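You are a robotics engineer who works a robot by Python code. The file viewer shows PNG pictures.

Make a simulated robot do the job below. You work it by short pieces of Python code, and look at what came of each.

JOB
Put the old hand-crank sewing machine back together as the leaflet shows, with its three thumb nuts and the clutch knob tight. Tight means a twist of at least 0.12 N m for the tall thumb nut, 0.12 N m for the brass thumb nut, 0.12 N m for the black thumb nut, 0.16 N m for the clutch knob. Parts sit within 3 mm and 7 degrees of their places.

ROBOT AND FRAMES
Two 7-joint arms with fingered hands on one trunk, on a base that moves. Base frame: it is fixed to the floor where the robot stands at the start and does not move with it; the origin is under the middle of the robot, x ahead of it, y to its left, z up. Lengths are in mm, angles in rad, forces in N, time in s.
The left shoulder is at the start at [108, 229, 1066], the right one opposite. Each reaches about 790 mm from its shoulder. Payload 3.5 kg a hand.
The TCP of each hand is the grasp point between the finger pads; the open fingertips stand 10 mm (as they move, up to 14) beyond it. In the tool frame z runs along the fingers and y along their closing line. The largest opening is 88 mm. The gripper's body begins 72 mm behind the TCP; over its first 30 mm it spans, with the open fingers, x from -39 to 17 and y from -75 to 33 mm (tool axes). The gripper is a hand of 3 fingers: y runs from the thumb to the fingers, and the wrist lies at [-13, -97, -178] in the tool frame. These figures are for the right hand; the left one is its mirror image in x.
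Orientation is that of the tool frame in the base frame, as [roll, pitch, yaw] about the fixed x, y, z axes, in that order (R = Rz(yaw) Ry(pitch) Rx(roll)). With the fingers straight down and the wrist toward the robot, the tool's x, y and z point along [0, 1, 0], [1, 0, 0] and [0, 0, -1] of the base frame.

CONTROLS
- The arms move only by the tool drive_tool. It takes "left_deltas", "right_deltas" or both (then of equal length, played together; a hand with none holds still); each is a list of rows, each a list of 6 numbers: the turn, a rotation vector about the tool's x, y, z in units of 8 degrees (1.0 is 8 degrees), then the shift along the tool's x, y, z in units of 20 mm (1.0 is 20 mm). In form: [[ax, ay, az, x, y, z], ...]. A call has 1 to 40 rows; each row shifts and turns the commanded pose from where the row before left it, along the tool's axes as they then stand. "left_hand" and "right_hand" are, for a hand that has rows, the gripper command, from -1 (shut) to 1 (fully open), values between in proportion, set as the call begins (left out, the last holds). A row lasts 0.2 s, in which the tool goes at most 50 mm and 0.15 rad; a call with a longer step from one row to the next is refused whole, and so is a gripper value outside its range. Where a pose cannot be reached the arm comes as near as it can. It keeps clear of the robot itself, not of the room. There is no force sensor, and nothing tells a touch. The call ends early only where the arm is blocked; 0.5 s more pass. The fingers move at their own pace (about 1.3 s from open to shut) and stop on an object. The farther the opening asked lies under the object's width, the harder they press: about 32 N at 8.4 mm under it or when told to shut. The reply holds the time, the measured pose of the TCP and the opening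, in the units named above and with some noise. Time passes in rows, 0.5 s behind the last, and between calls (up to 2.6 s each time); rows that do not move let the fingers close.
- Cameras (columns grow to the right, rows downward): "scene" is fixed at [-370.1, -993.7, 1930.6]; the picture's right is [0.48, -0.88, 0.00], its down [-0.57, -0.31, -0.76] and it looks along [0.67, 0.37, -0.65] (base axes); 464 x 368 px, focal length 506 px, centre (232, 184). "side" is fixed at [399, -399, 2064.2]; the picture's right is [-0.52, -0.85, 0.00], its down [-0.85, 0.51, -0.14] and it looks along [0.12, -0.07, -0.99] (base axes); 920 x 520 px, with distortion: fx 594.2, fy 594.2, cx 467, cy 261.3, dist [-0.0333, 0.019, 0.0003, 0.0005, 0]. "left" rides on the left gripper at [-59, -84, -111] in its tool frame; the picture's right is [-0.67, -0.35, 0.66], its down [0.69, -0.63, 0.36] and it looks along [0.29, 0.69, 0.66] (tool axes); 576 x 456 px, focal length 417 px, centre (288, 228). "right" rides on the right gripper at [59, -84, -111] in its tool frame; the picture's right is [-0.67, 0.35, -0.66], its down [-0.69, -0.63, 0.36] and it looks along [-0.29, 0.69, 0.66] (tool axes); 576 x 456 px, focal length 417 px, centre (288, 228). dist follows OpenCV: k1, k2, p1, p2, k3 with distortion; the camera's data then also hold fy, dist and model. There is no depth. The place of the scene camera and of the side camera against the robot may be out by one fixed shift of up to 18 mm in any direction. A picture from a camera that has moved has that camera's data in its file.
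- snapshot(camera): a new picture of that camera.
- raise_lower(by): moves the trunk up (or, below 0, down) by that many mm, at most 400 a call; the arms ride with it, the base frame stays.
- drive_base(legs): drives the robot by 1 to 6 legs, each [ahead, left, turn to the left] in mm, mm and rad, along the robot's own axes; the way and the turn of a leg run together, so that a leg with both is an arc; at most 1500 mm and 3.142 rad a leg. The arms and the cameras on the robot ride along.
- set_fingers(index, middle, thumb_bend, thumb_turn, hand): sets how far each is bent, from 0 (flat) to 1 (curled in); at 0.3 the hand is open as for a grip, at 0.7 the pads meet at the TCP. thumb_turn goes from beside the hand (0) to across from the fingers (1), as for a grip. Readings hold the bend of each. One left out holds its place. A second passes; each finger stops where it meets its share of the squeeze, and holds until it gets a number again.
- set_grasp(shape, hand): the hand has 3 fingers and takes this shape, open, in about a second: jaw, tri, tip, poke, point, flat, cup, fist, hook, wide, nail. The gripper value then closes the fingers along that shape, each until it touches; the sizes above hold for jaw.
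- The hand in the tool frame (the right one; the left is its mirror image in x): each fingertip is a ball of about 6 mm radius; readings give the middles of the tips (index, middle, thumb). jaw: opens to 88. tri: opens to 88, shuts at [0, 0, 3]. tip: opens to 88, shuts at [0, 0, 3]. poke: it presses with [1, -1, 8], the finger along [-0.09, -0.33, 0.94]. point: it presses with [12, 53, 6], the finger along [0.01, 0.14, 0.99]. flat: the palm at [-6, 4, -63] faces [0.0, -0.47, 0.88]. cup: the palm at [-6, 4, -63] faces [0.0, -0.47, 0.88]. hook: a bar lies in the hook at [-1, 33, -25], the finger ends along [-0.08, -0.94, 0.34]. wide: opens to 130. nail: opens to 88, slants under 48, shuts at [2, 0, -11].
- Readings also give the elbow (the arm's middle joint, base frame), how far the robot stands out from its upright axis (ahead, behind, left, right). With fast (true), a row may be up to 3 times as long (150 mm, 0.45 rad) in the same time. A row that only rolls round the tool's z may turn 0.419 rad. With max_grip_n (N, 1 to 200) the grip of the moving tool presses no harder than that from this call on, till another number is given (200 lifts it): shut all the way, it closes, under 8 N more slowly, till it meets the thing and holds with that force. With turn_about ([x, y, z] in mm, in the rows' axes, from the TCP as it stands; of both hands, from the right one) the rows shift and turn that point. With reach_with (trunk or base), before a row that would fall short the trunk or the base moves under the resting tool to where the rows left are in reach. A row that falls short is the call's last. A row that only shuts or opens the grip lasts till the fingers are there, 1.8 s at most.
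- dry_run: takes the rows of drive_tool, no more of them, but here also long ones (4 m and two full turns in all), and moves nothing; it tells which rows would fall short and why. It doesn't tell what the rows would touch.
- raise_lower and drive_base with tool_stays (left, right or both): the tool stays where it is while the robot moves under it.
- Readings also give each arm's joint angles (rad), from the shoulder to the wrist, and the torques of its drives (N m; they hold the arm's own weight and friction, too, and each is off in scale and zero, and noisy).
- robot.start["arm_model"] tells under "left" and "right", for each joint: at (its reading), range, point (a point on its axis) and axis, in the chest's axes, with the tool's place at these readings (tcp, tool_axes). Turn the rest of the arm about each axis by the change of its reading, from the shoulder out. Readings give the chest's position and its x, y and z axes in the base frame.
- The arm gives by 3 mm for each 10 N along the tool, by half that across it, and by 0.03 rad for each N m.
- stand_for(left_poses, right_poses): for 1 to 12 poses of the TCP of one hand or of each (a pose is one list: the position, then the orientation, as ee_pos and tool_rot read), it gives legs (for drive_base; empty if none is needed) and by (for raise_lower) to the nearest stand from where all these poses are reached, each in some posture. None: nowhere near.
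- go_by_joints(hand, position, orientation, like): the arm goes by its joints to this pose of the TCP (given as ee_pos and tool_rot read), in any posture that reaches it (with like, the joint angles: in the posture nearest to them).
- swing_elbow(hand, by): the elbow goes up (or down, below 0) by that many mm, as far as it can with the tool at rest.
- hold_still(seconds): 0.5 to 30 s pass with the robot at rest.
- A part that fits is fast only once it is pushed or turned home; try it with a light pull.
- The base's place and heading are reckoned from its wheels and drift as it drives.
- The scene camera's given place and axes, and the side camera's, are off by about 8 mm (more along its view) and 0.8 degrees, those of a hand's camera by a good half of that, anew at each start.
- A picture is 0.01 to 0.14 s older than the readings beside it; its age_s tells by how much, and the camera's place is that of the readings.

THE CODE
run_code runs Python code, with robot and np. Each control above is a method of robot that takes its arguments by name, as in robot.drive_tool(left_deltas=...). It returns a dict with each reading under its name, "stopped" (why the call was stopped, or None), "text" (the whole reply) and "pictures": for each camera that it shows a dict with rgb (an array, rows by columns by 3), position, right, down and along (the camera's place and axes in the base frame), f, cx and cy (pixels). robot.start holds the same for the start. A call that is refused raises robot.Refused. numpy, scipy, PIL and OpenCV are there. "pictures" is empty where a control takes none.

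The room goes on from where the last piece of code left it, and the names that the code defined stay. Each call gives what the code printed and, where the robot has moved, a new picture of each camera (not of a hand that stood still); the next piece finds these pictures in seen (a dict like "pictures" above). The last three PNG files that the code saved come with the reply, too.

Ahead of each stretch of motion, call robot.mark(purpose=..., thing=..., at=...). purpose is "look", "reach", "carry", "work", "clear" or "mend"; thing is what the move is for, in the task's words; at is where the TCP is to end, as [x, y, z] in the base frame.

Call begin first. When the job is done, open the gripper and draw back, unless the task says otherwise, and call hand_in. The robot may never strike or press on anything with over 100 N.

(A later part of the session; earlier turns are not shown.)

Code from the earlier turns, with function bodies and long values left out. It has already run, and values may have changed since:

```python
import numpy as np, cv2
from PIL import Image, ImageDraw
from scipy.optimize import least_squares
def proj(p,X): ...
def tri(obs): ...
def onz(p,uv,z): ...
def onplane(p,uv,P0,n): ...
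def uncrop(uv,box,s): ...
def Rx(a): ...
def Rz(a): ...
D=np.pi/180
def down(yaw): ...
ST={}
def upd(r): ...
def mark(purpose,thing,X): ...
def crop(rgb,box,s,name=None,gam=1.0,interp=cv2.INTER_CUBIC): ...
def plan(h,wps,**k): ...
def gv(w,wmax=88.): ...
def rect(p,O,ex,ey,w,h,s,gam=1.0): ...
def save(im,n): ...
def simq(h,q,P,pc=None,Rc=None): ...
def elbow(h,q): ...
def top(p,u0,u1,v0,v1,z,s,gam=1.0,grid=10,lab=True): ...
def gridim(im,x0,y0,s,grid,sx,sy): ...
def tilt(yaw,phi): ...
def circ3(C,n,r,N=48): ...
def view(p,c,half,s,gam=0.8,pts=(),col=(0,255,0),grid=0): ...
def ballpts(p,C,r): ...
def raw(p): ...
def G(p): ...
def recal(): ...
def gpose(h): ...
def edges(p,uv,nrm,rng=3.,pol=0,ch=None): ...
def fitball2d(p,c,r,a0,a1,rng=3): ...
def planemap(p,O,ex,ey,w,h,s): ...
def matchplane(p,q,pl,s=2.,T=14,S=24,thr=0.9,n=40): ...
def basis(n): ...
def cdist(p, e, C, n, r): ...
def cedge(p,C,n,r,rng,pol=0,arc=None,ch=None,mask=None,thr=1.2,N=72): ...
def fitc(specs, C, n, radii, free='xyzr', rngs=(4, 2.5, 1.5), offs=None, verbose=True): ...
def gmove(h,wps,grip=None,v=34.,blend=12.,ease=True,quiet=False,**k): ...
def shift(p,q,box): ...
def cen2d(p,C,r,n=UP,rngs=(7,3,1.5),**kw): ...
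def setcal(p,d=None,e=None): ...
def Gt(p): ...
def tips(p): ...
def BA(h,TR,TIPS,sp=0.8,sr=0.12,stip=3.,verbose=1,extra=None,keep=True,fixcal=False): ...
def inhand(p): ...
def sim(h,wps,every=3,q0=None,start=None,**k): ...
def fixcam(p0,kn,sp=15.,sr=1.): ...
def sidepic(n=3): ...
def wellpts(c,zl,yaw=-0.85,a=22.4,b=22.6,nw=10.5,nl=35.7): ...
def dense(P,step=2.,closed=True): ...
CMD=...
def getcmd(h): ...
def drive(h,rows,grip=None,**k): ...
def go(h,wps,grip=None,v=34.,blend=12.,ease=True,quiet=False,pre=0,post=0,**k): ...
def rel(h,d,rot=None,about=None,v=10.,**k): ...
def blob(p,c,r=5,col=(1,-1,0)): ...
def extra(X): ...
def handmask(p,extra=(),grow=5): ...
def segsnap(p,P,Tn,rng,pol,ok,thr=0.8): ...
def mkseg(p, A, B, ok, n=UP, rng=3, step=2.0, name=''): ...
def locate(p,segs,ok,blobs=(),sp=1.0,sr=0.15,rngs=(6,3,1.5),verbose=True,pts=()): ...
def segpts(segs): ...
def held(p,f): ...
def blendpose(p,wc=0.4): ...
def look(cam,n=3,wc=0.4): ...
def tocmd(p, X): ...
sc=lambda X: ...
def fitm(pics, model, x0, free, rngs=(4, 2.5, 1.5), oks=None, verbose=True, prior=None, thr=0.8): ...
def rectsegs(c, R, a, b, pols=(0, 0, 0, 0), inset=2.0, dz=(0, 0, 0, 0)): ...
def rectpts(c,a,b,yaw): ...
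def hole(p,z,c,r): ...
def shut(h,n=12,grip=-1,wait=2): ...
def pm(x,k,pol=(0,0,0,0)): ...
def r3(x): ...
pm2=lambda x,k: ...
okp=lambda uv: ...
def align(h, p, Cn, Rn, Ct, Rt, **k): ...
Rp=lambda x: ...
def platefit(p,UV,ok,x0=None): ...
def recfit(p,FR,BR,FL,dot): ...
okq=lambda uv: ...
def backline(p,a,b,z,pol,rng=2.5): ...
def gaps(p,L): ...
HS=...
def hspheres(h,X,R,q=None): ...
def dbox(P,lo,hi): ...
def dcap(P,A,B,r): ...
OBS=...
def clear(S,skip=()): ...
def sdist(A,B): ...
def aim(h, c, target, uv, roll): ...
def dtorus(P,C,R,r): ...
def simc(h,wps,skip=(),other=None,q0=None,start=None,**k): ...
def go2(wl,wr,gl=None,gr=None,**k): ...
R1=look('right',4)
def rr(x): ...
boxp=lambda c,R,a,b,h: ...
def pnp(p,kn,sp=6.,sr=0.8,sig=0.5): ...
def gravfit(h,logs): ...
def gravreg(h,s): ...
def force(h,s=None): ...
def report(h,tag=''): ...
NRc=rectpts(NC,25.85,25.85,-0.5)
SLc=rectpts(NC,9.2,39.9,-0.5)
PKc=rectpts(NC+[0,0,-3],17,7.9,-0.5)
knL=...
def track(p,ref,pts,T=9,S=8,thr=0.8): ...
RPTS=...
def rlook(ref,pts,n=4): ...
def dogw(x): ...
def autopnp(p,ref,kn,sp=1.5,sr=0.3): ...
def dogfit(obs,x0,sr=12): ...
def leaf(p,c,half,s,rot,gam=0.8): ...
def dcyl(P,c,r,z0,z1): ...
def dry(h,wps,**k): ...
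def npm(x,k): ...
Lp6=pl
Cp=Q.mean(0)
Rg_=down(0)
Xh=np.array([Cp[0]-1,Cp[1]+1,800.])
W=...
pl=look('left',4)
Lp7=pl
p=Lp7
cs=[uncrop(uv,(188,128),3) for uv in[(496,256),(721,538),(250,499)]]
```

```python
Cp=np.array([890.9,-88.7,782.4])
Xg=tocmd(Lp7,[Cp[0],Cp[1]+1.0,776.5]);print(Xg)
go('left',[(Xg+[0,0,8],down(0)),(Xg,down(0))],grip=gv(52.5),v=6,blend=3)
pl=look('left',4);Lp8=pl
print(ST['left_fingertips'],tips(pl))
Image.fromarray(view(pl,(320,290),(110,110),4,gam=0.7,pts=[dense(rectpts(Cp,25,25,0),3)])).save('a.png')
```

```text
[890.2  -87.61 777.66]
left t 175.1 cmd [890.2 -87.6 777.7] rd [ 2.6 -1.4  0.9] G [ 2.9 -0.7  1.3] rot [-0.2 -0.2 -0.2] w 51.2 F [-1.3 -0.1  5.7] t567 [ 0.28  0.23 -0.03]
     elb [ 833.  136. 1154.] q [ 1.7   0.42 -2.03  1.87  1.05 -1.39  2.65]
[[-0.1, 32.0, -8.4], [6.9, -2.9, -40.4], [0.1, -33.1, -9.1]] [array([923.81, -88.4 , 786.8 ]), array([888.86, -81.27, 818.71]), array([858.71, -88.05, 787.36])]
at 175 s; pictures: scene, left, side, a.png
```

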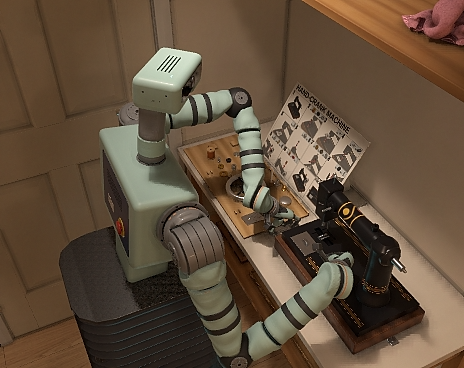

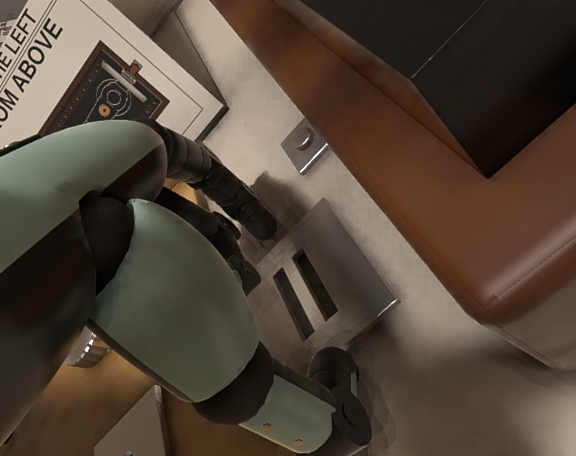

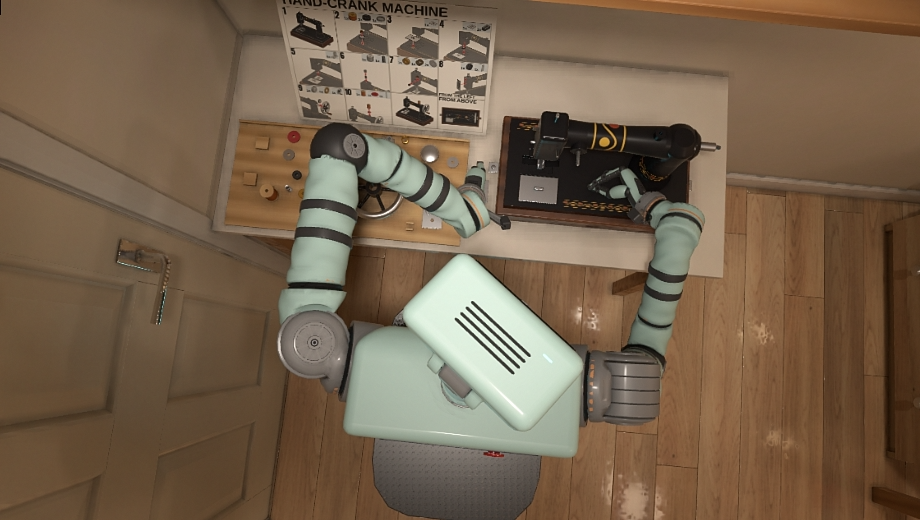

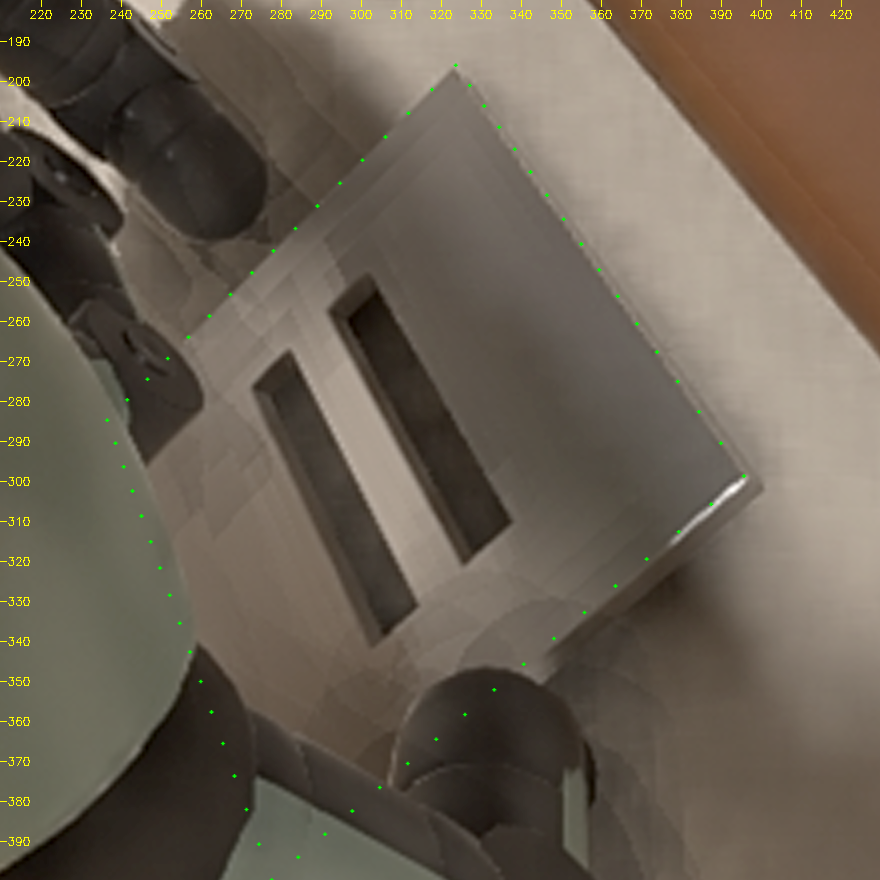

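```python
drive('left',[[0,0,0,0,0,0.04]]*2+[[0]*6]*3,-1,max_grip_n=8)
report('left')
pl=look('left',4);Lp9=pl
print(ST['left_fingertips'],tips(pl))
Image.fromarray(view(pl,(320,290),(110,110),4,gam=0.7,pts=[dense(rectpts(Cp,25,25,0),3)])).save('a.png')
```

```text
left t 176.4 cmd [890.2 -87.6 776.1] rd [ 1.3 -0.6  1.2] G [ 0.4 -0.3 -0.3] rot [-0.2 -0.1 -0.2] w 42.7 F [-1.5  0.8  5.6] t567 [0.16 0.2  0.01]
[[-0.4, 27.9, -11.4], [6.8, -3.7, -44.0], [0.3, -29.1, -10.2]] [array([918.6 , -88.32, 787.77]), array([886.97, -81.  , 820.32]), array([861.6 , -87.51, 786.5 ])]
at 176 s; pictures: scene, left, side, a.png
```

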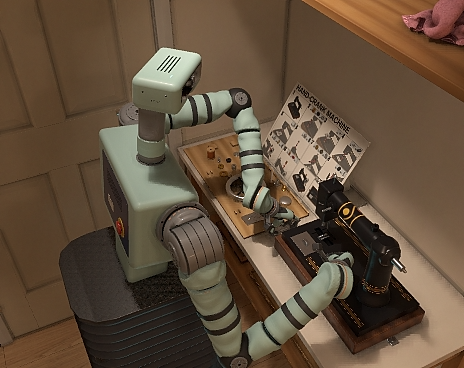

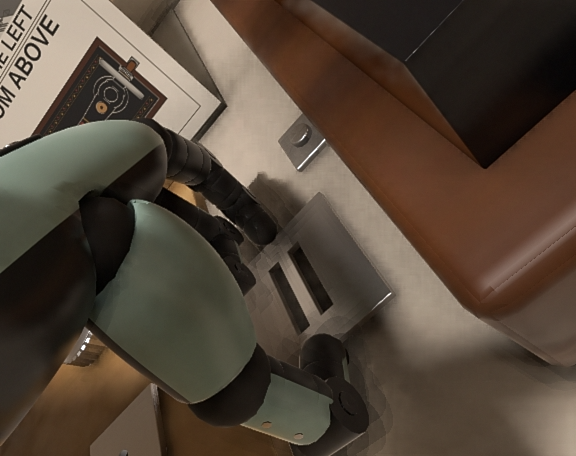

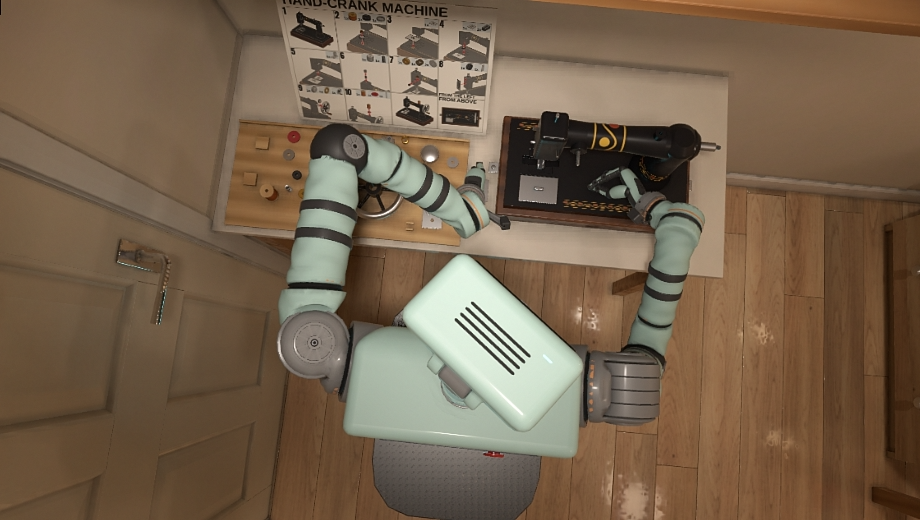

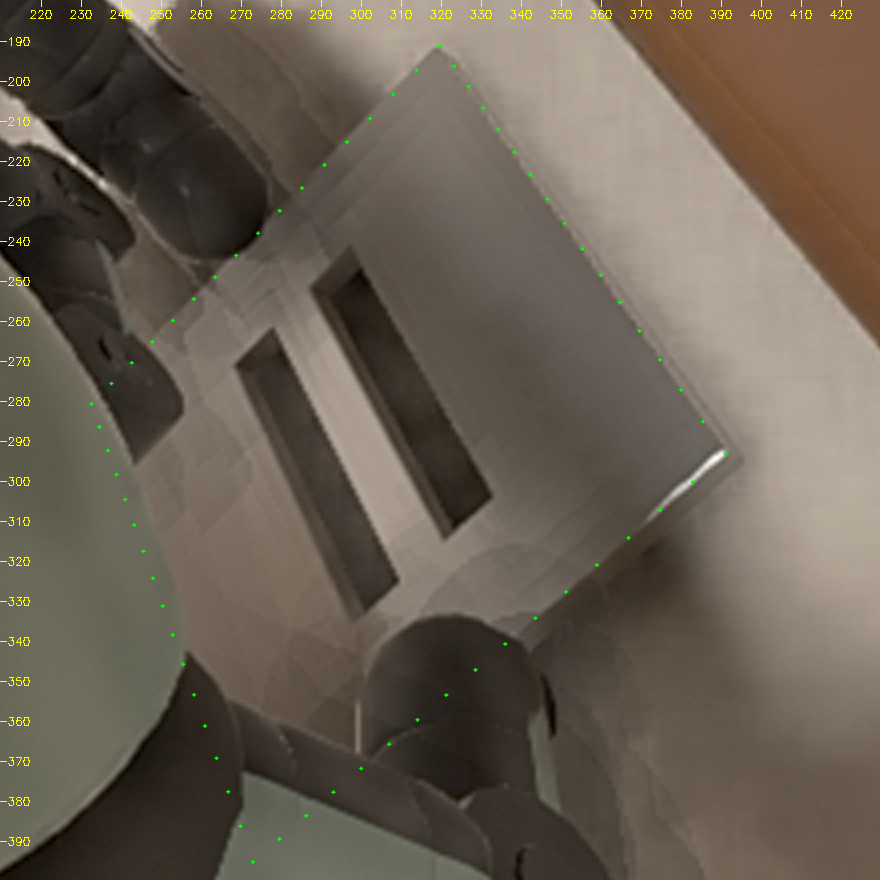

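```python
X,R=CMD['left']
drive('left',[[0]*6]+[[0,0,0,0,0,-0.2],[0,0,0,0,0,-0.35],[0,0,0,0,0,-0.3]])
report('left')
pl=look('left',4);Lp10=pl
print(ST['left_fingertips'],tips(pl))
Image.fromarray(view(pl,(320,290),(110,110),4,gam=0.7,pts=[dense(rectpts(Cp,25,25,0),3)])).save('a.png')
```

```text
left t 177.7 cmd [890.2 -87.6 793.1] rd [1.2 0.2 0.3] G [ 1.2  1.1 -1.3] rot [-0.1 -0.2 -0.2] w 42.7 F [-0.3  0.3  1.1] t567 [ 0.04  0.02 -0.02]
[[0.1, 27.9, -10.0], [7.0, -1.5, -48.5], [-0.8, -28.3, -11.2]] [array([918.82, -87.19, 802.8 ]), array([889.37, -80.17, 841.25]), array([862.61, -87.94, 803.91])]
at 178 s; pictures: scene, left, side, a.png
```

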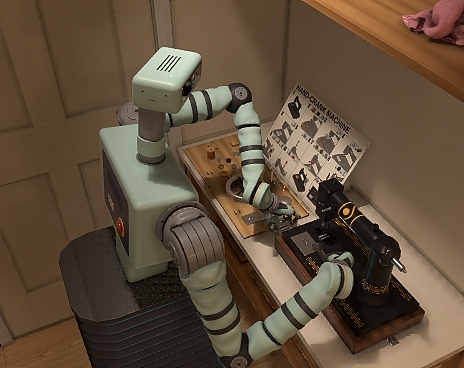

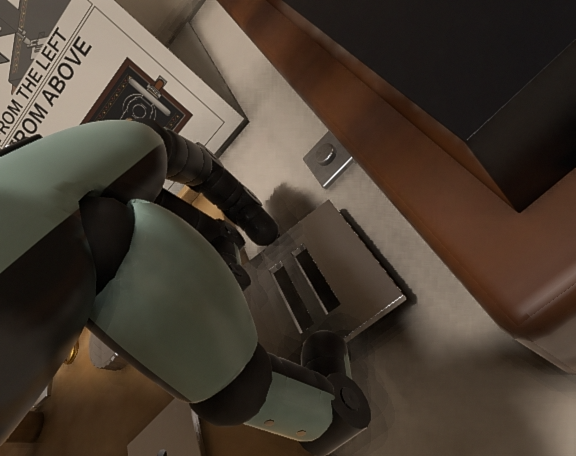

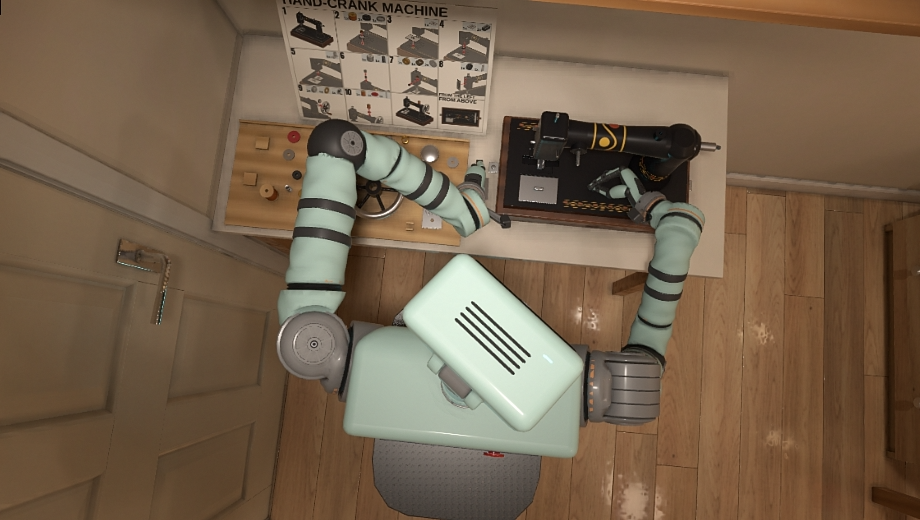

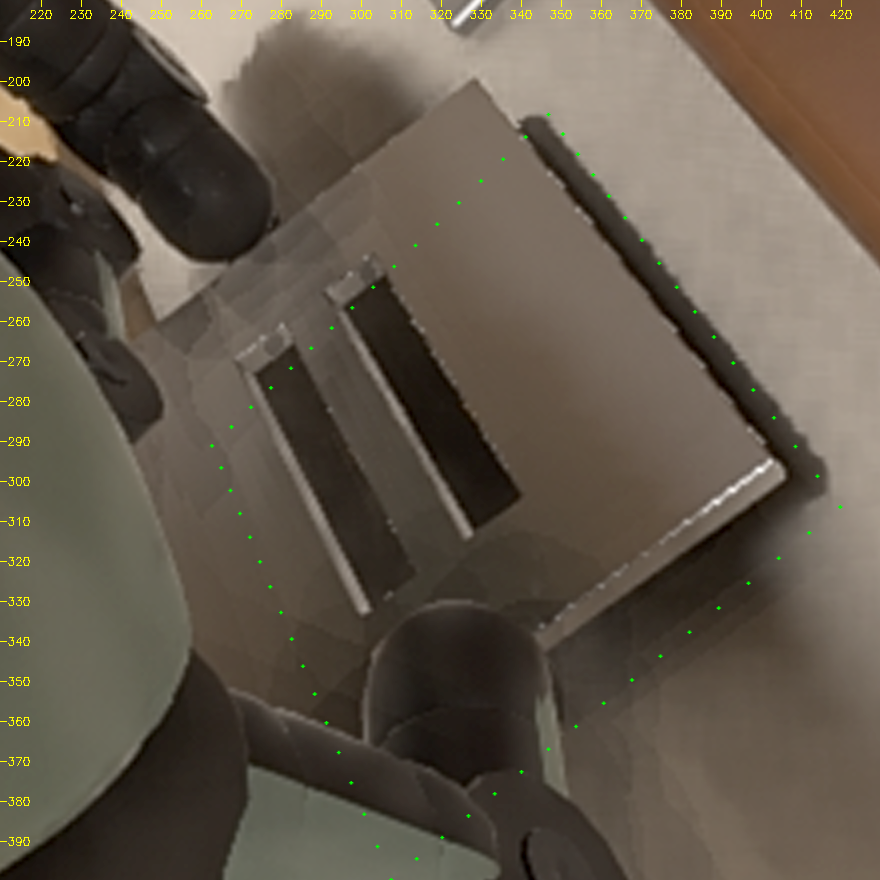

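```python
def ptfit(obs,x0,sr=30,verbose=True):
    def rr(x):
        o=[]
        for q,k,uv in obs: o+=list((proj(q,x[:3]+Rp(x)@np.array(k,float))-uv)/0.5)
        return np.r_[o,(x[3:6]-x0[3:6])/sr]
    f=least_squares(rr,np.array(x0,float),loss='soft_l1')
    if verbose: print(f.x,(f.fun[:-3]*0.5).round(1))
    return f.x
p=Lp10
ob=[(p,(25,-25,0),(328.5,199.3)),(p,(-25,-25,0),(403.5,294)),(p,(15,-8,0),(302.5,243.3)),(p,(15,-2.4,0),(290.7,252.3)),(p,(15,2.4,0),(280.7,260.3)),(p,(15,8,0),(268,269.3)),(p,(-15,-8,0),(340,303.5)),(p,(-15,-2.4,0),(327,314.5)),(p,(-15,8,0),(300.5,333.5))]
x=ptfit(ob,np.r_[Cp+[0,0,14],0,0,0]);print(x[:3]+rectpts(np.zeros(3),25,25,0)@Rp(x).T, Gt(p)[0])
```

```text
[891.08 -88.84 797.65  13.06   0.45   2.2 ] [-0.3 -0.2  0.1  0.2  0.4 -0.1  0.   0.2 -0.4  0.1  0.3  0.2  0.9  0.1 -0.5 -0.4 -0.2 -0.1]
[[ 865.17  -65.48  803.39]
 [ 915.13  -63.53  803.22]
 [ 916.99 -112.2   791.92]
 [ 867.03 -114.15  792.09]] [890.93 -87.23 792.76]
at 178 s; pictures: none, as the robot has not moved
```

```python
p2=look('left',4)
print(np.abs(p2['rgb'].astype(int)-Lp10['rgb'])[180:340,240:420].mean(),p2['st']['clock'])
Xt,Rt=Gt(Lp10);ph=Rt.T@(x[:3]-Xt);Rph=Rt.T@Rp(x);print(ph)
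Qh=ph+rectpts(np.zeros(3),25,25,0)@Rph.T
OBS['fpin']=lambda P:np.minimum(dcap(P,(947,-193,968),(947,-180,968),3),dcap(P,(947,-193,1040),(947,-175,1040),3))
for nm,uv in (('up',(37.5,55)),('lo',(114,70.5))): print(nm,onplane(Lp6,uv,(0,-181,0),(0,1,0)),onplane(Lp6,uv,(0,-186,0),(0,1,0)))
Rf=tilt(-2.5,-35)
Xs=np.array([947.9,-218.5,868])-Rf@ph
W=[((890,-88,868),down(0)),((925,-135,880),tilt(-1,-12)),((946,-180,875),tilt(-2.5,-31)),(Xs,Rf)]
P,Qq=simc('left',W,other=hspheres('right',*CMD['right']),v=22)
print({k:(min(OBS[k](X+dense(Qh,3)@R.T).min() for X,R in P).round(1),min((OBS[k](hspheres('left',X,R)[:,:3])-HS[:,3]).min() for X,R in P).round(1)) for k in ('pbar','nbar','head','fpin','bed','base')})
print(Xs,Xs+Qh@Rf.T)
for dz in (0,-8,-12):
    S=hspheres('left',Xs+[0,0,dz],Rf);print(dz,{k:(round((OBS[k](S[:,:3])-S[:,3]).min(),1),int((OBS[k](S[:,:3])-S[:,3]).argmin())) for k in ('pbar','nbar','head','fpin')})
```

```text
1.7052777777777777 177.7
[-1.61  0.16 -4.89]
up [ 943.72 -181.   1034.42] [ 944.58 -186.   1034.72]
lo [ 943.54 -181.    965.3 ] [ 944.4 -186.   964.9]
left rows 16 maxerr 0.1 dq 0.07 margin [1.07 0.84 0.55 0.5  1.63 1.45 0.35] q [ 1.58  0.47 -1.71  1.68  0.69 -0.91  2.6 ] elb [ 831.  154. 1127.]
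   clear [(8.4, 'table', 0, 0), (35.2, 'base', 0, 2), (0.1, 'bed', 0, 15)] other 93
{'pbar': (np.float64(2.4), np.float64(5.6)), 'nbar': (np.float64(20.1), np.float64(13.8)), 'head': (np.float64(57.2), np.float64(2.0)), 'fpin': (np.float64(77.9), np.float64(6.0)), 'bed': (np.float64(4.0), np.float64(0.1)), 'base': (np.float64(17.2), np.float64(20.1))}
[ 947.68 -219.98  863.07] [[ 922.94 -194.98  859.4 ]
 [ 972.92 -195.61  858.  ]
 [ 972.86 -242.02  876.6 ]
 [ 922.88 -241.39  878.  ]]
0 {'pbar': (np.float64(5.6), 2), 'nbar': (np.float64(13.8), 5), 'head': (np.float64(2.0), 8), 'fpin': (np.float64(6.0), 8)}
-8 {'pbar': (np.float64(9.3), 2), 'nbar': (np.float64(17.7), 7), 'head': (np.float64(5.1), 8), 'fpin': (np.float64(13.0), 8)}
-12 {'pbar': (np.float64(10.0), 5), 'nbar': (np.float64(17.7), 7), 'head': (np.float64(7.3), 8), 'fpin': (np.float64(16.6), 8)}
at 178 s; pictures: none, as the robot has not moved
```

```python
W=[((890,-88,872),down(0)),((922,-125,880),tilt(-1,-10)),((946,-168,869),tilt(-2.5,-25))]
P,Qq=simc('left',W,other=hspheres('right',*CMD['right']),v=20)
print({k:(min(OBS[k](X+dense(Qh,3)@R.T).min() for X,R in P).round(1),min((OBS[k](hspheres('left',X,R)[:,:3])-HS[:,3]).min() for X,R in P).round(1)) for k in ('pbar','nbar','head','fpin','bed','base')})
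mark('carry','needle plate',(947,-220,853))
go('left',W,v=20)
pl=look('left',4);pr=rlook(R1,RPTS);Lp11=pl
Xt,Rt=Gt(pl)
Image.fromarray(view(pl,(330,270),(110,110),4,gam=0.6,pts=[dense(Xt+Qh@Rt.T,3),dense(NRc,3)])).save('a.png')
Image.fromarray(view(pr,(110,210),(110,80),4,gam=0.6,pts=[dense(Xt+Qh@Rt.T,3),dense(NRc,3)])).save('b.png')
```

```text
left rows 14 maxerr 0.1 dq 0.06 margin [1.06 0.84 0.55 0.48 1.61 1.45 0.35] q [ 1.69  0.56 -1.79  1.8   0.86 -1.    2.52] elb [ 832.  172. 1166.]
   clear [(7.6, 'table', 0, 0), (35.2, 'base', 0, 2), (6.0, 'bed', 0, 13)] other 140
{'pbar': (np.float64(23.3), np.float64(39.6)), 'nbar': (np.float64(33.4), np.float64(50.2)), 'head': (np.float64(65.0), np.float64(34.3)), 'fpin': (np.float64(84.1), np.float64(27.5)), 'bed': (np.float64(14.7), np.float64(6.0)), 'base': (np.float64(17.2), np.float64(26.0))}
left t 180.9 cmd [ 946. -168.  869.] rd [ 3.6 -1.2 -1.7] G [ 3.  -0.9 -2.3] rot [ 0.1 -0.1  0.1] w 42.1 F [-0.2  0.2 -0.4] t567 [-0.16 -0.05  0.04]
     elb [ 831.  172. 1166.] q [ 1.69  0.57 -1.78  1.8   0.86 -1.    2.52]
rlook n 12 de [ 0.92  0.34 -0.38 -0.05 -0.06  0.02] med 0.05
at 181 s; pictures: scene, left, side, a.png, b.png
```

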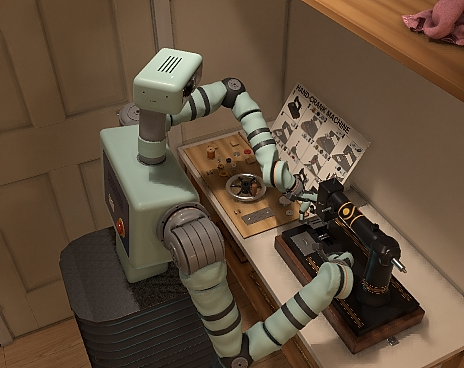

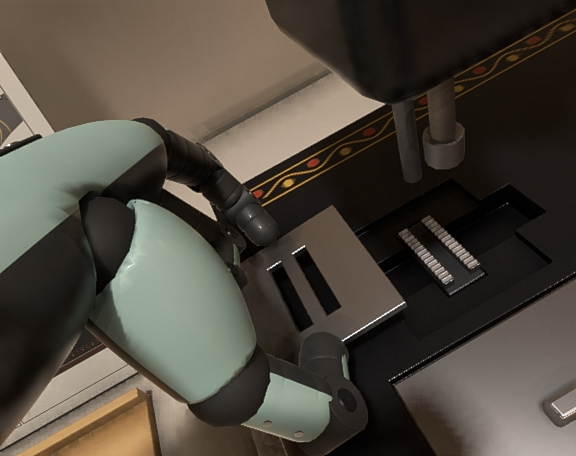

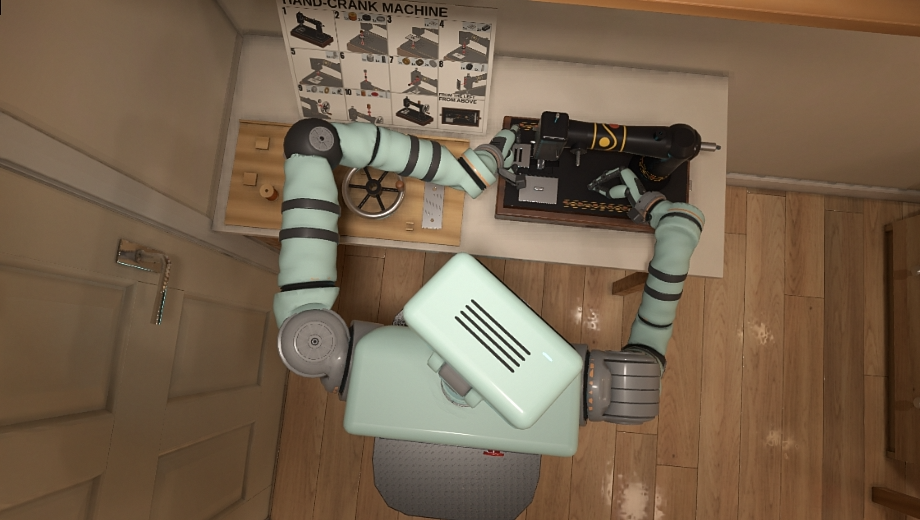

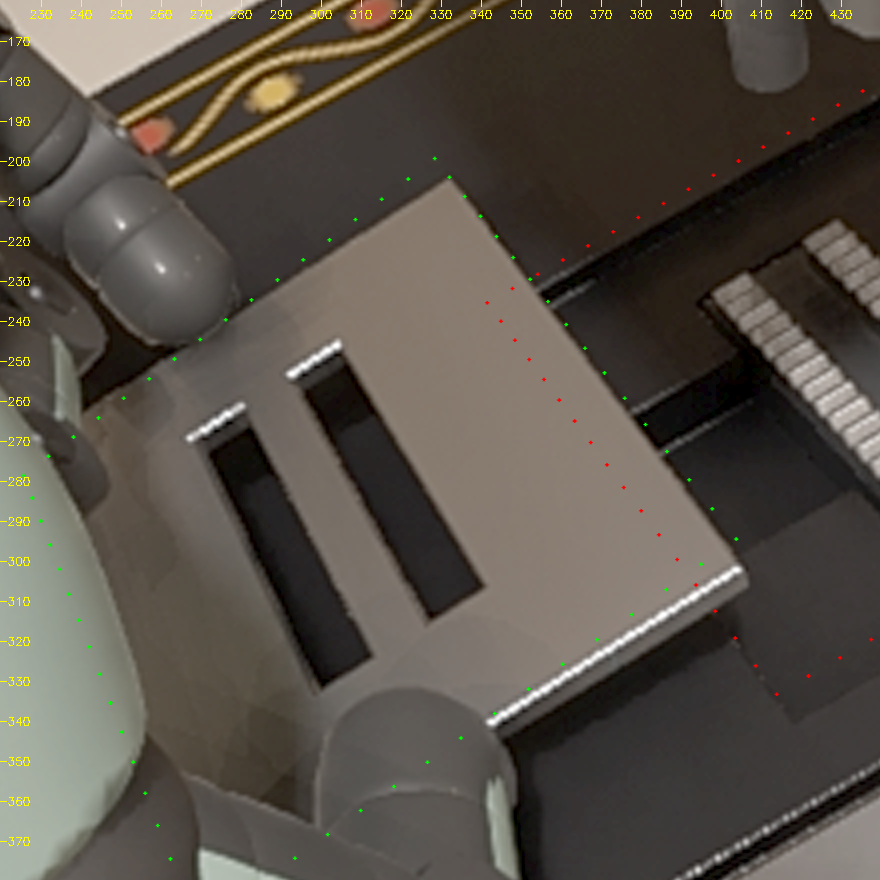

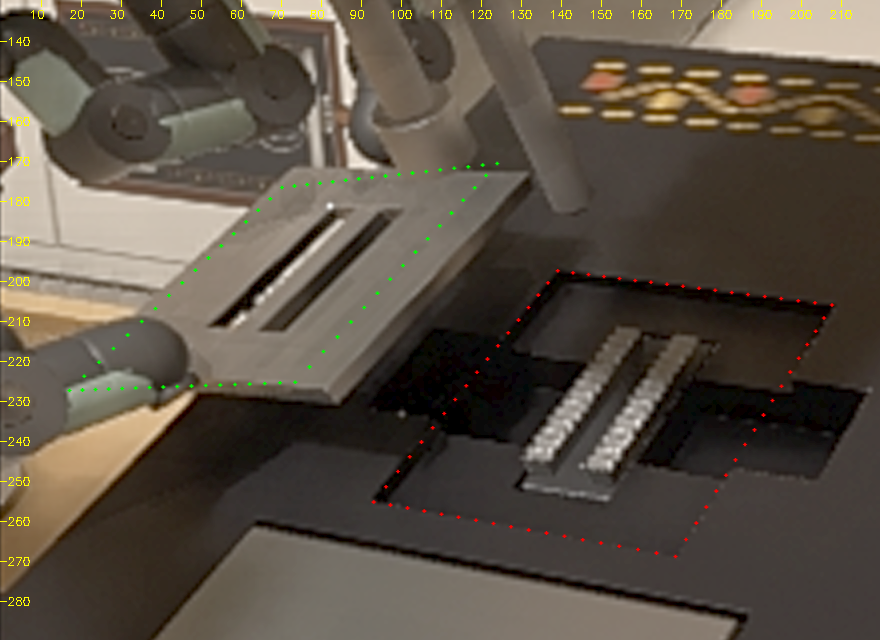

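```python
p=Lp11
Image.fromarray(view(p,(470,280),(105,115),4,gam=0.55,pts=[NRc,SLc,[knL[1][0]]])).save('a.png')
Image.fromarray(view(pr,(85,200),(55,40),8,gam=0.7)).save('b.png')
```

```text
at 181 s; pictures: a.png, b.png
```

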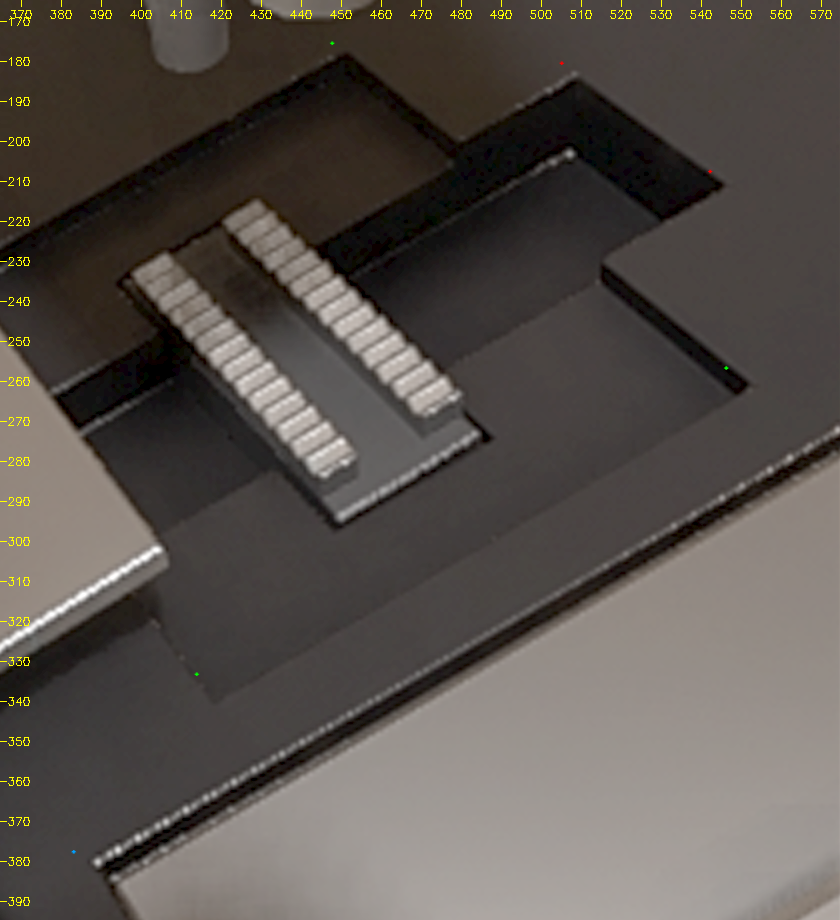

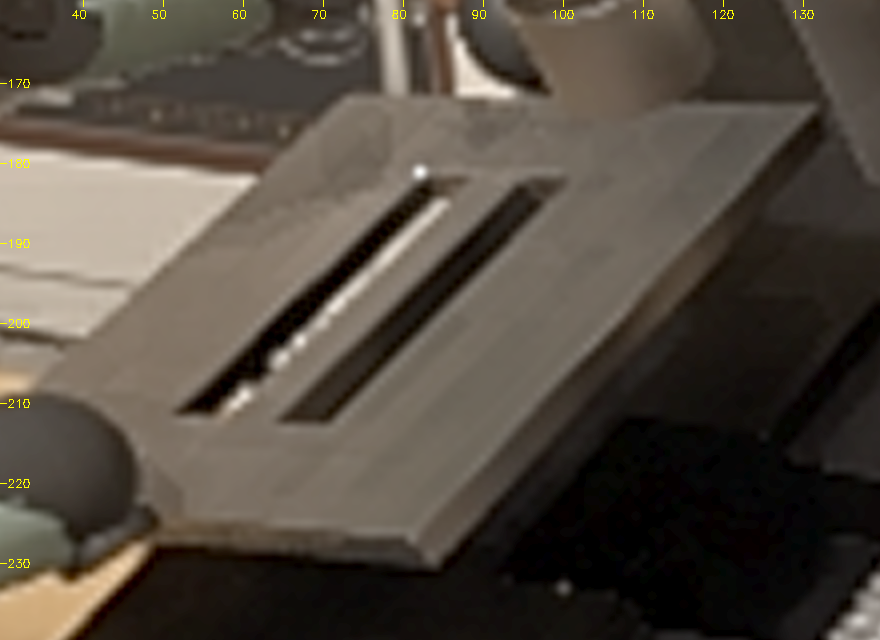

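```python
kn=[(NRc[2],(451,178)),(NRc[3],(552,260.5)),(NRc[0],(418.5,340.5)),(SLc[2],(509.5,183)),(SLc[3],(546,211)),(knL[1][0],(388.7,380.3)),(PKc[3],(488.5,274)),(PKc[0],(448.7,297.7)),(PKc[1],(393.5,235.5))]
pnp(p,kn,sp=2,sr=0.3);print(Gt(p)[0]-CMD['left'][0])
ob=[(p,(25,-25,0),(332,204.3)),(p,(-25,-25,0),(405.3,301.5)),(p,(15,-8,0),(305,245.3)),(p,(15,-2.4,0),(291.3,253.5)),(p,(15,2.4,0),(281,261)),(p,(15,8,0),(266.5,269.3)),(p,(-15,-8,0),(341,306)),(p,(-15,-2.4,0),(327,315)),(p,(-15,2.4,0),(313,323.7)),(p,(-15,8,0),(299,332.5)),
(pr,(25,25,0),(73,171.7)),(pr,(25,-25,0),(131.5,172.5)),(pr,(-25,-25,0),(81,226.7)),(pr,(-25,-25,-3),(84.5,231)),(pr,(-15,8,0),(51,211.3)),(pr,(-15,-2.4,0),(64,212.3)),(pr,(15,-8,0),(101,181.7))]
x=ptfit(ob,np.r_[947,-168,872,-8,0,0]);print(x[:3]+rectpts(np.zeros(3),25,25,0)@Rp(x).T)
x1=ptfit(ob[:10],x);x2=ptfit(ob[10:],x)
print(tips(p))
print('ridge',tri([(p,(429,214.5)),(pr,(173.7,213.5))]))
```

```text
e [-1.32 -1.63  1.47 -0.03 -0.09 -0.26] [[0.0, 0.3], [0.0, 0.2], [0.4, -1.7], [-0.3, 0.3], [1.2, -0.3], [-0.5, 3.8], [-1.5, -0.0], [-0.1, -1.3], [1.0, 0.0]]
[ 4.47 -0.49 -0.83]
[ 951.99 -167.9   870.99   -5.3     0.59   -1.38] [-0.3  0.8 -1.2 -0.7 -0.4  0.2  0.6  0.1 -0.1 -0.5  1.7 -0.7  0.3  0.  -0.6  0.3  0.8 -0.4  0.  -0.   0.  -0.7 -1.2  0.2  0.1  0.4 -0.5 -0.1  0.3  0.5 -0.3
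  0.5 -0.2 -0. ]
[[ 927.59 -142.4   868.91]
 [ 977.57 -143.63  868.45]
 [ 976.39 -193.4   873.08]
 [ 926.41 -192.17  873.53]]
[ 950.98 -167.81  872.41   -5.04    1.03   -1.32] [-0.   0.4 -0.1 -0.7 -0.5  0.   0.3 -0.  -0.4 -0.5  1.2 -0.7  0.5  0.2 -0.5  0.6  0.6 -0.1 -0.4  0.5]
[ 950.4  -170.36  872.81   -5.33    1.55   -0.99] [ 0.1 -0.4 -0.2  0.2  0.4 -0.  -0.2 -0.5 -0.   0.4 -0.4  0.3  0.4 -0. ]
[array([ 978.54, -165.53,  877.22]), array([ 950.6 , -142.09,  909.74]), array([ 922.39, -163.18,  878.66])]
ridge (array([ 962.74, -225.91,  854.76]), array([0.01, 0.01]))
at 181 s; pictures: none, as the robot has not moved
```

```python
Cn=x[:3].copy();X,R=CMD['left']
Rd_=Rz(0.8*D)@Rx(-10*D)
Xs,Rf=align('left',p,Cn,np.eye(3),[947.9,-218.5,866.5],Rd_)
Xm,Rm=align('left',p,Cn,np.eye(3),[948.5,-195,868],Rz(0.5*D)@Rx(-6*D))
W=[(Xm,Rm),(Xs,Rf)]
P,Qq=simc('left',W,other=hspheres('right',*CMD['right']),v=14)
print({k:min((OBS[k](hspheres('left',X+[4,-0.5,-1],R)[:,:3])-HS[:,3]).min() for X,R in P).round(1) for k in ('pbar','nbar','head','fpin','bed','base')})
go('left',W,v=14)
pl=look('left',4);pr=rlook(R1,RPTS);Lp12=pl
Qw=np.array([947.9,-218.5,866.5])+rectpts(np.zeros(3),25,25,0)@(Rd_@Rp(x)).T
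Image.fromarray(view(pl,(340,280),(110,110),4,gam=0.6,pts=[Qw,NRc])).save('a.png')
Image.fromarray(view(pr,(145,220),(70,55),8,gam=0.6,pts=[Qw,NRc])).save('b.png')
```

```text
left rows 7 maxerr 0.2 dq 0.04 margin [1.28 0.88 0.78 0.71 2.01 1.86 0.36] q [ 1.58  0.48 -1.7   1.72  0.69 -0.97  2.64] elb [ 831.  155. 1125.]
   clear [(1.5, 'bed', 1, 6)] other 91
{'pbar': np.float64(4.3), 'nbar': np.float64(13.1), 'head': np.float64(2.1), 'fpin': np.float64(6.9), 'bed': np.float64(0.5), 'base': np.float64(20.5)}
left t 182.8 cmd [ 941.9 -219.1  864.7] rd [ 2.8 -2.3 -1.1] G [ 2.1  0.  -0.6] rot [-0.1 -0.   0.3] w 42.1 F [-1.3  1.9  1.1] t567 [-0.03 -0.01 -0.  ]
     elb [ 829.  157. 1124.] q [ 1.57  0.47 -1.69  1.71  0.68 -0.98  2.64]
rlook n 12 de [ 1.08  0.19 -0.38 -0.03 -0.01  0.02] med 0.05
at 183 s; pictures: scene, left, side, a.png, b.png
```

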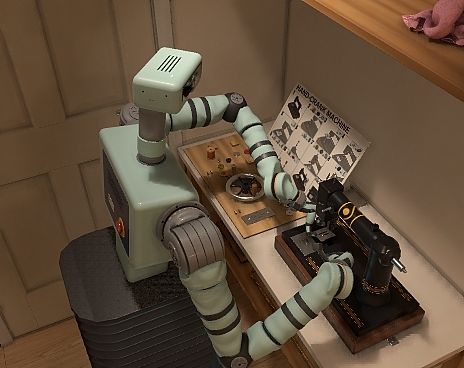

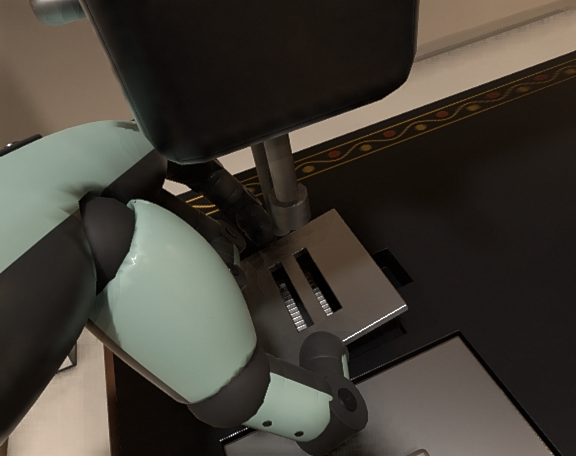

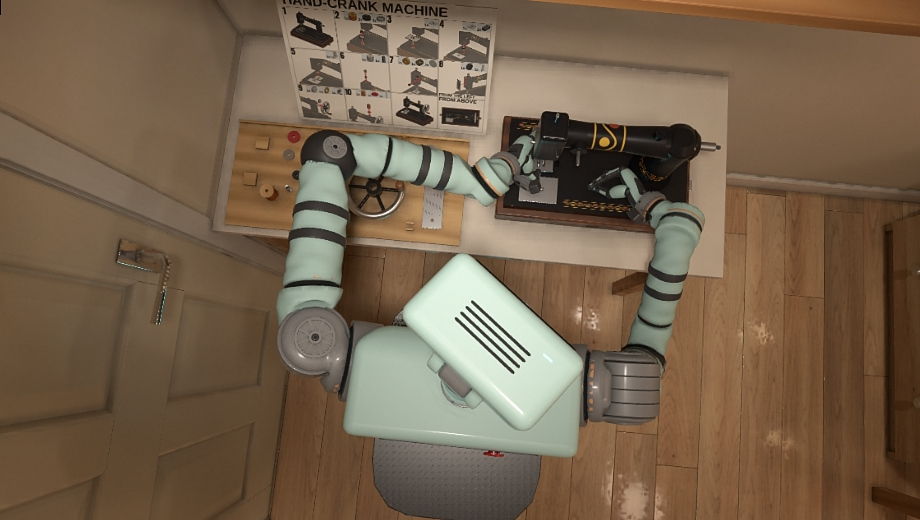

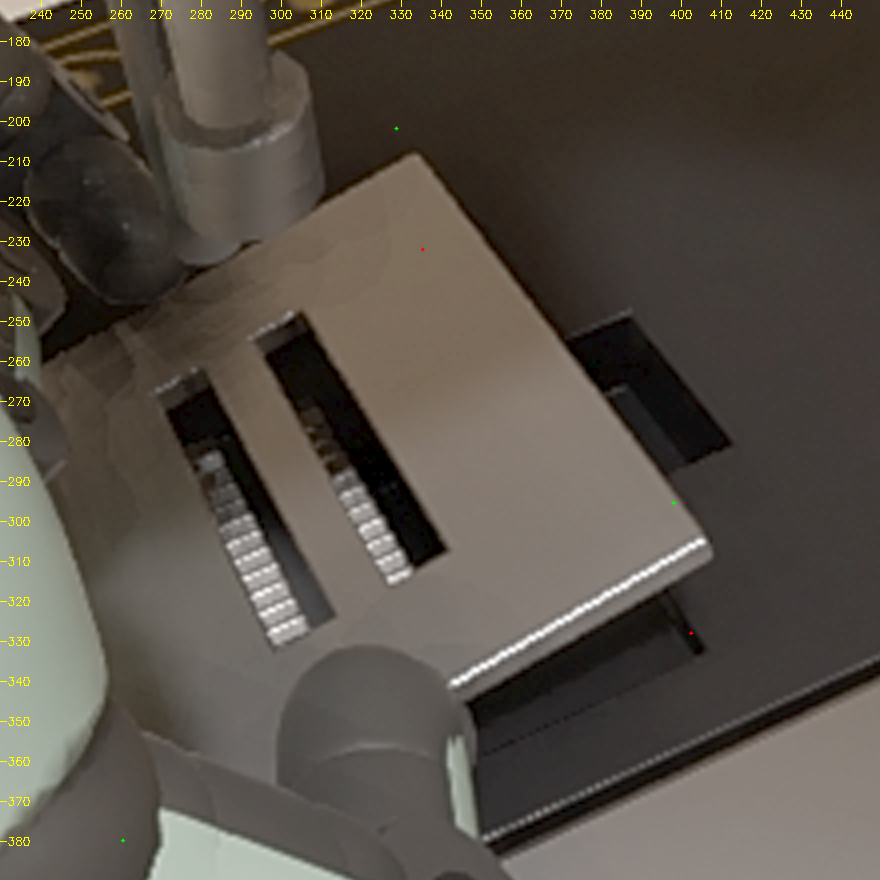

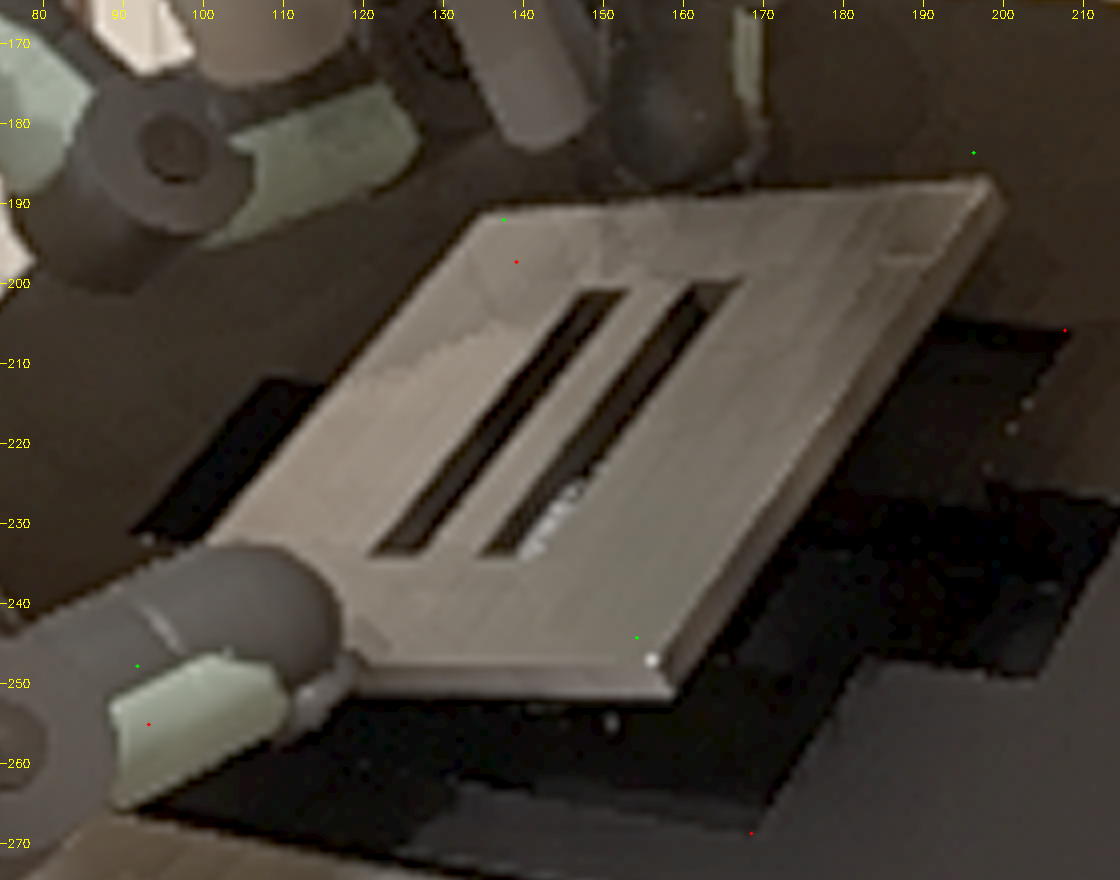

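```python
p=Lp12
kn=[(NRc[3],(406.3,333)),(SLc[2],(387.7,247.3)),(SLc[3],(413.3,280.5)),(knL[2][0],(458.5,331.5)),(knL[1][0],(219.5,440.3))]
print([proj(p,k[0]).round(1) for k in kn])
pnp(p,kn[:4],sp=2,sr=0.2);print(Gt(p)[0]-CMD['left'][0],proj(p,knL[1][0]))
ob=[(p,(25,-25,0),(334,207.7)),(p,(-25,-25,0),(406.5,304.3)),(p,(15,-8,0),(305,247)),(p,(15,-2.4,0),(291.3,254.5)),(p,(15,2.4,0),(280,261.3)),(p,(15,8,0),(266.3,268.5)),(p,(-15,-8,0),(342,307.3)),(p,(-15,-2.4,0),(327.5,316)),(p,(-15,2.4,0),(313.7,323.7)),(p,(-15,8,0),(298.3,332.7)),
(pr,(25,25,0),(135,191)),(pr,(25,-25,0),(198.3,186.7)),(pr,(-25,-25,0),(156.3,247.3)),(pr,(-25,-25,-3),(159,252.3)),(pr,(-15,8,0),(120,234.3)),(pr,(-15,-2.4,0),(133.5,234.5)),(pr,(15,-8,0),(168,199.3)),(pr,(15,8,0),(147.3,200.7))]
x=ptfit(ob,np.r_[947,-218,866,-8,0,0]);print(x[:3]+(rectpts(np.zeros(3),25,25,0)-[0,0,3])@Rp(x).T)
x1=ptfit(ob[:10],x);x2=ptfit(ob[10:],x)
print(tips(p),NRc)
```

```text
[array([402.3, 327.8]), array([384.9, 245.2]), array([410.8, 277.4]), array([453.8, 328.1]), array([217. , 437.7])]
e [-0.7  -0.82  1.99 -0.03 -0.03 -0.09] [[-0.3, -1.2], [-0.0, 0.3], [0.9, -0.2], [-0.2, 0.6]]
[ 3.66 -0.73 -1.16] [218.3  444.29]
[ 946.83 -218.62  866.25  -10.89    0.33   -0.08] [-1.1  1.  -1.  -0.2 -0.  -0.1  0.5 -0.2  0.5 -0.5  1.  -0.2  0.   0.  -0.7  0.   0.1 -0.2  0.2 -0.4 -0.3  0.3 -1.2  0.6 -0.2  1.  -0.1 -0.2  0.2  0.7  0.3
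  0.4 -0.9  0.1 -0.5 -0.3]
[[ 921.83 -194.58  858.72]
 [ 971.83 -194.69  858.44]
 [ 971.78 -243.79  867.89]
 [ 921.79 -243.68  868.16]]
[ 945.75 -218.28  867.69  -10.76    0.92   -0.04] [-0.9  0.7  0.2 -0.3 -0.1 -0.2  0.3 -0.2  0.1 -0.5  0.5 -0.1  0.3  0.2 -0.6  0.3 -0.1  0.2 -0.1  0.1]
[ 944.92 -221.03  868.78  -10.88    1.35   -0.07] [ 0.1  0.2  0.1  0.3 -0.1  0.4  0.1 -0.6 -0.1  0.3  0.2 -0.1 -0.2 -0.2 -0.  -0.5]
[array([ 973.56, -214.78,  871.85]), array([ 945.11, -186.47,  899.71]), array([ 917.37, -213.28,  872.89])] [[ 922.28 -192.43  854.15]
 [ 973.97 -192.88  854.15]
 [ 973.52 -244.57  854.15]
 [ 921.83 -244.12  854.15]]
at 183 s; pictures: none, as the robot has not moved
```

```python
X,R=CMD['left'];R2_=Rz(-0.4*D)@R
go('left',[(X+[1.2,0.8,-2.5],R2_),(X+[1.2,0.8,-9],R2_)],v=3,blend=1)
pl=look('left',4);pr=rlook(R1,RPTS);Lp13=pl
Image.fromarray(view(pl,(340,280),(110,110),4,gam=0.6)).save('a.png')
Image.fromarray(view(pr,(150,230),(70,55),8,gam=0.6,pts=[NRc])).save('b.png')
```

```text
left t 184.3 cmd [ 943.1 -218.3  855.7] rd [ 1.9 -1.3 -1.7] G [ 0.8 -0.5 -0.5] rot [ 0.1 -0.1  0.1] w 42.1 F [-2.   3.   2.2] t567 [-0.11  0.02  0.04]
     elb [ 829.  154. 1116.] q [ 1.55  0.47 -1.69  1.69  0.66 -0.95  2.62]
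rlook n 10 de [ 0.88  0.38 -0.4  -0.05 -0.08  0.02] med 0.06
at 184 s; pictures: scene, left, side, a.png, b.png
```

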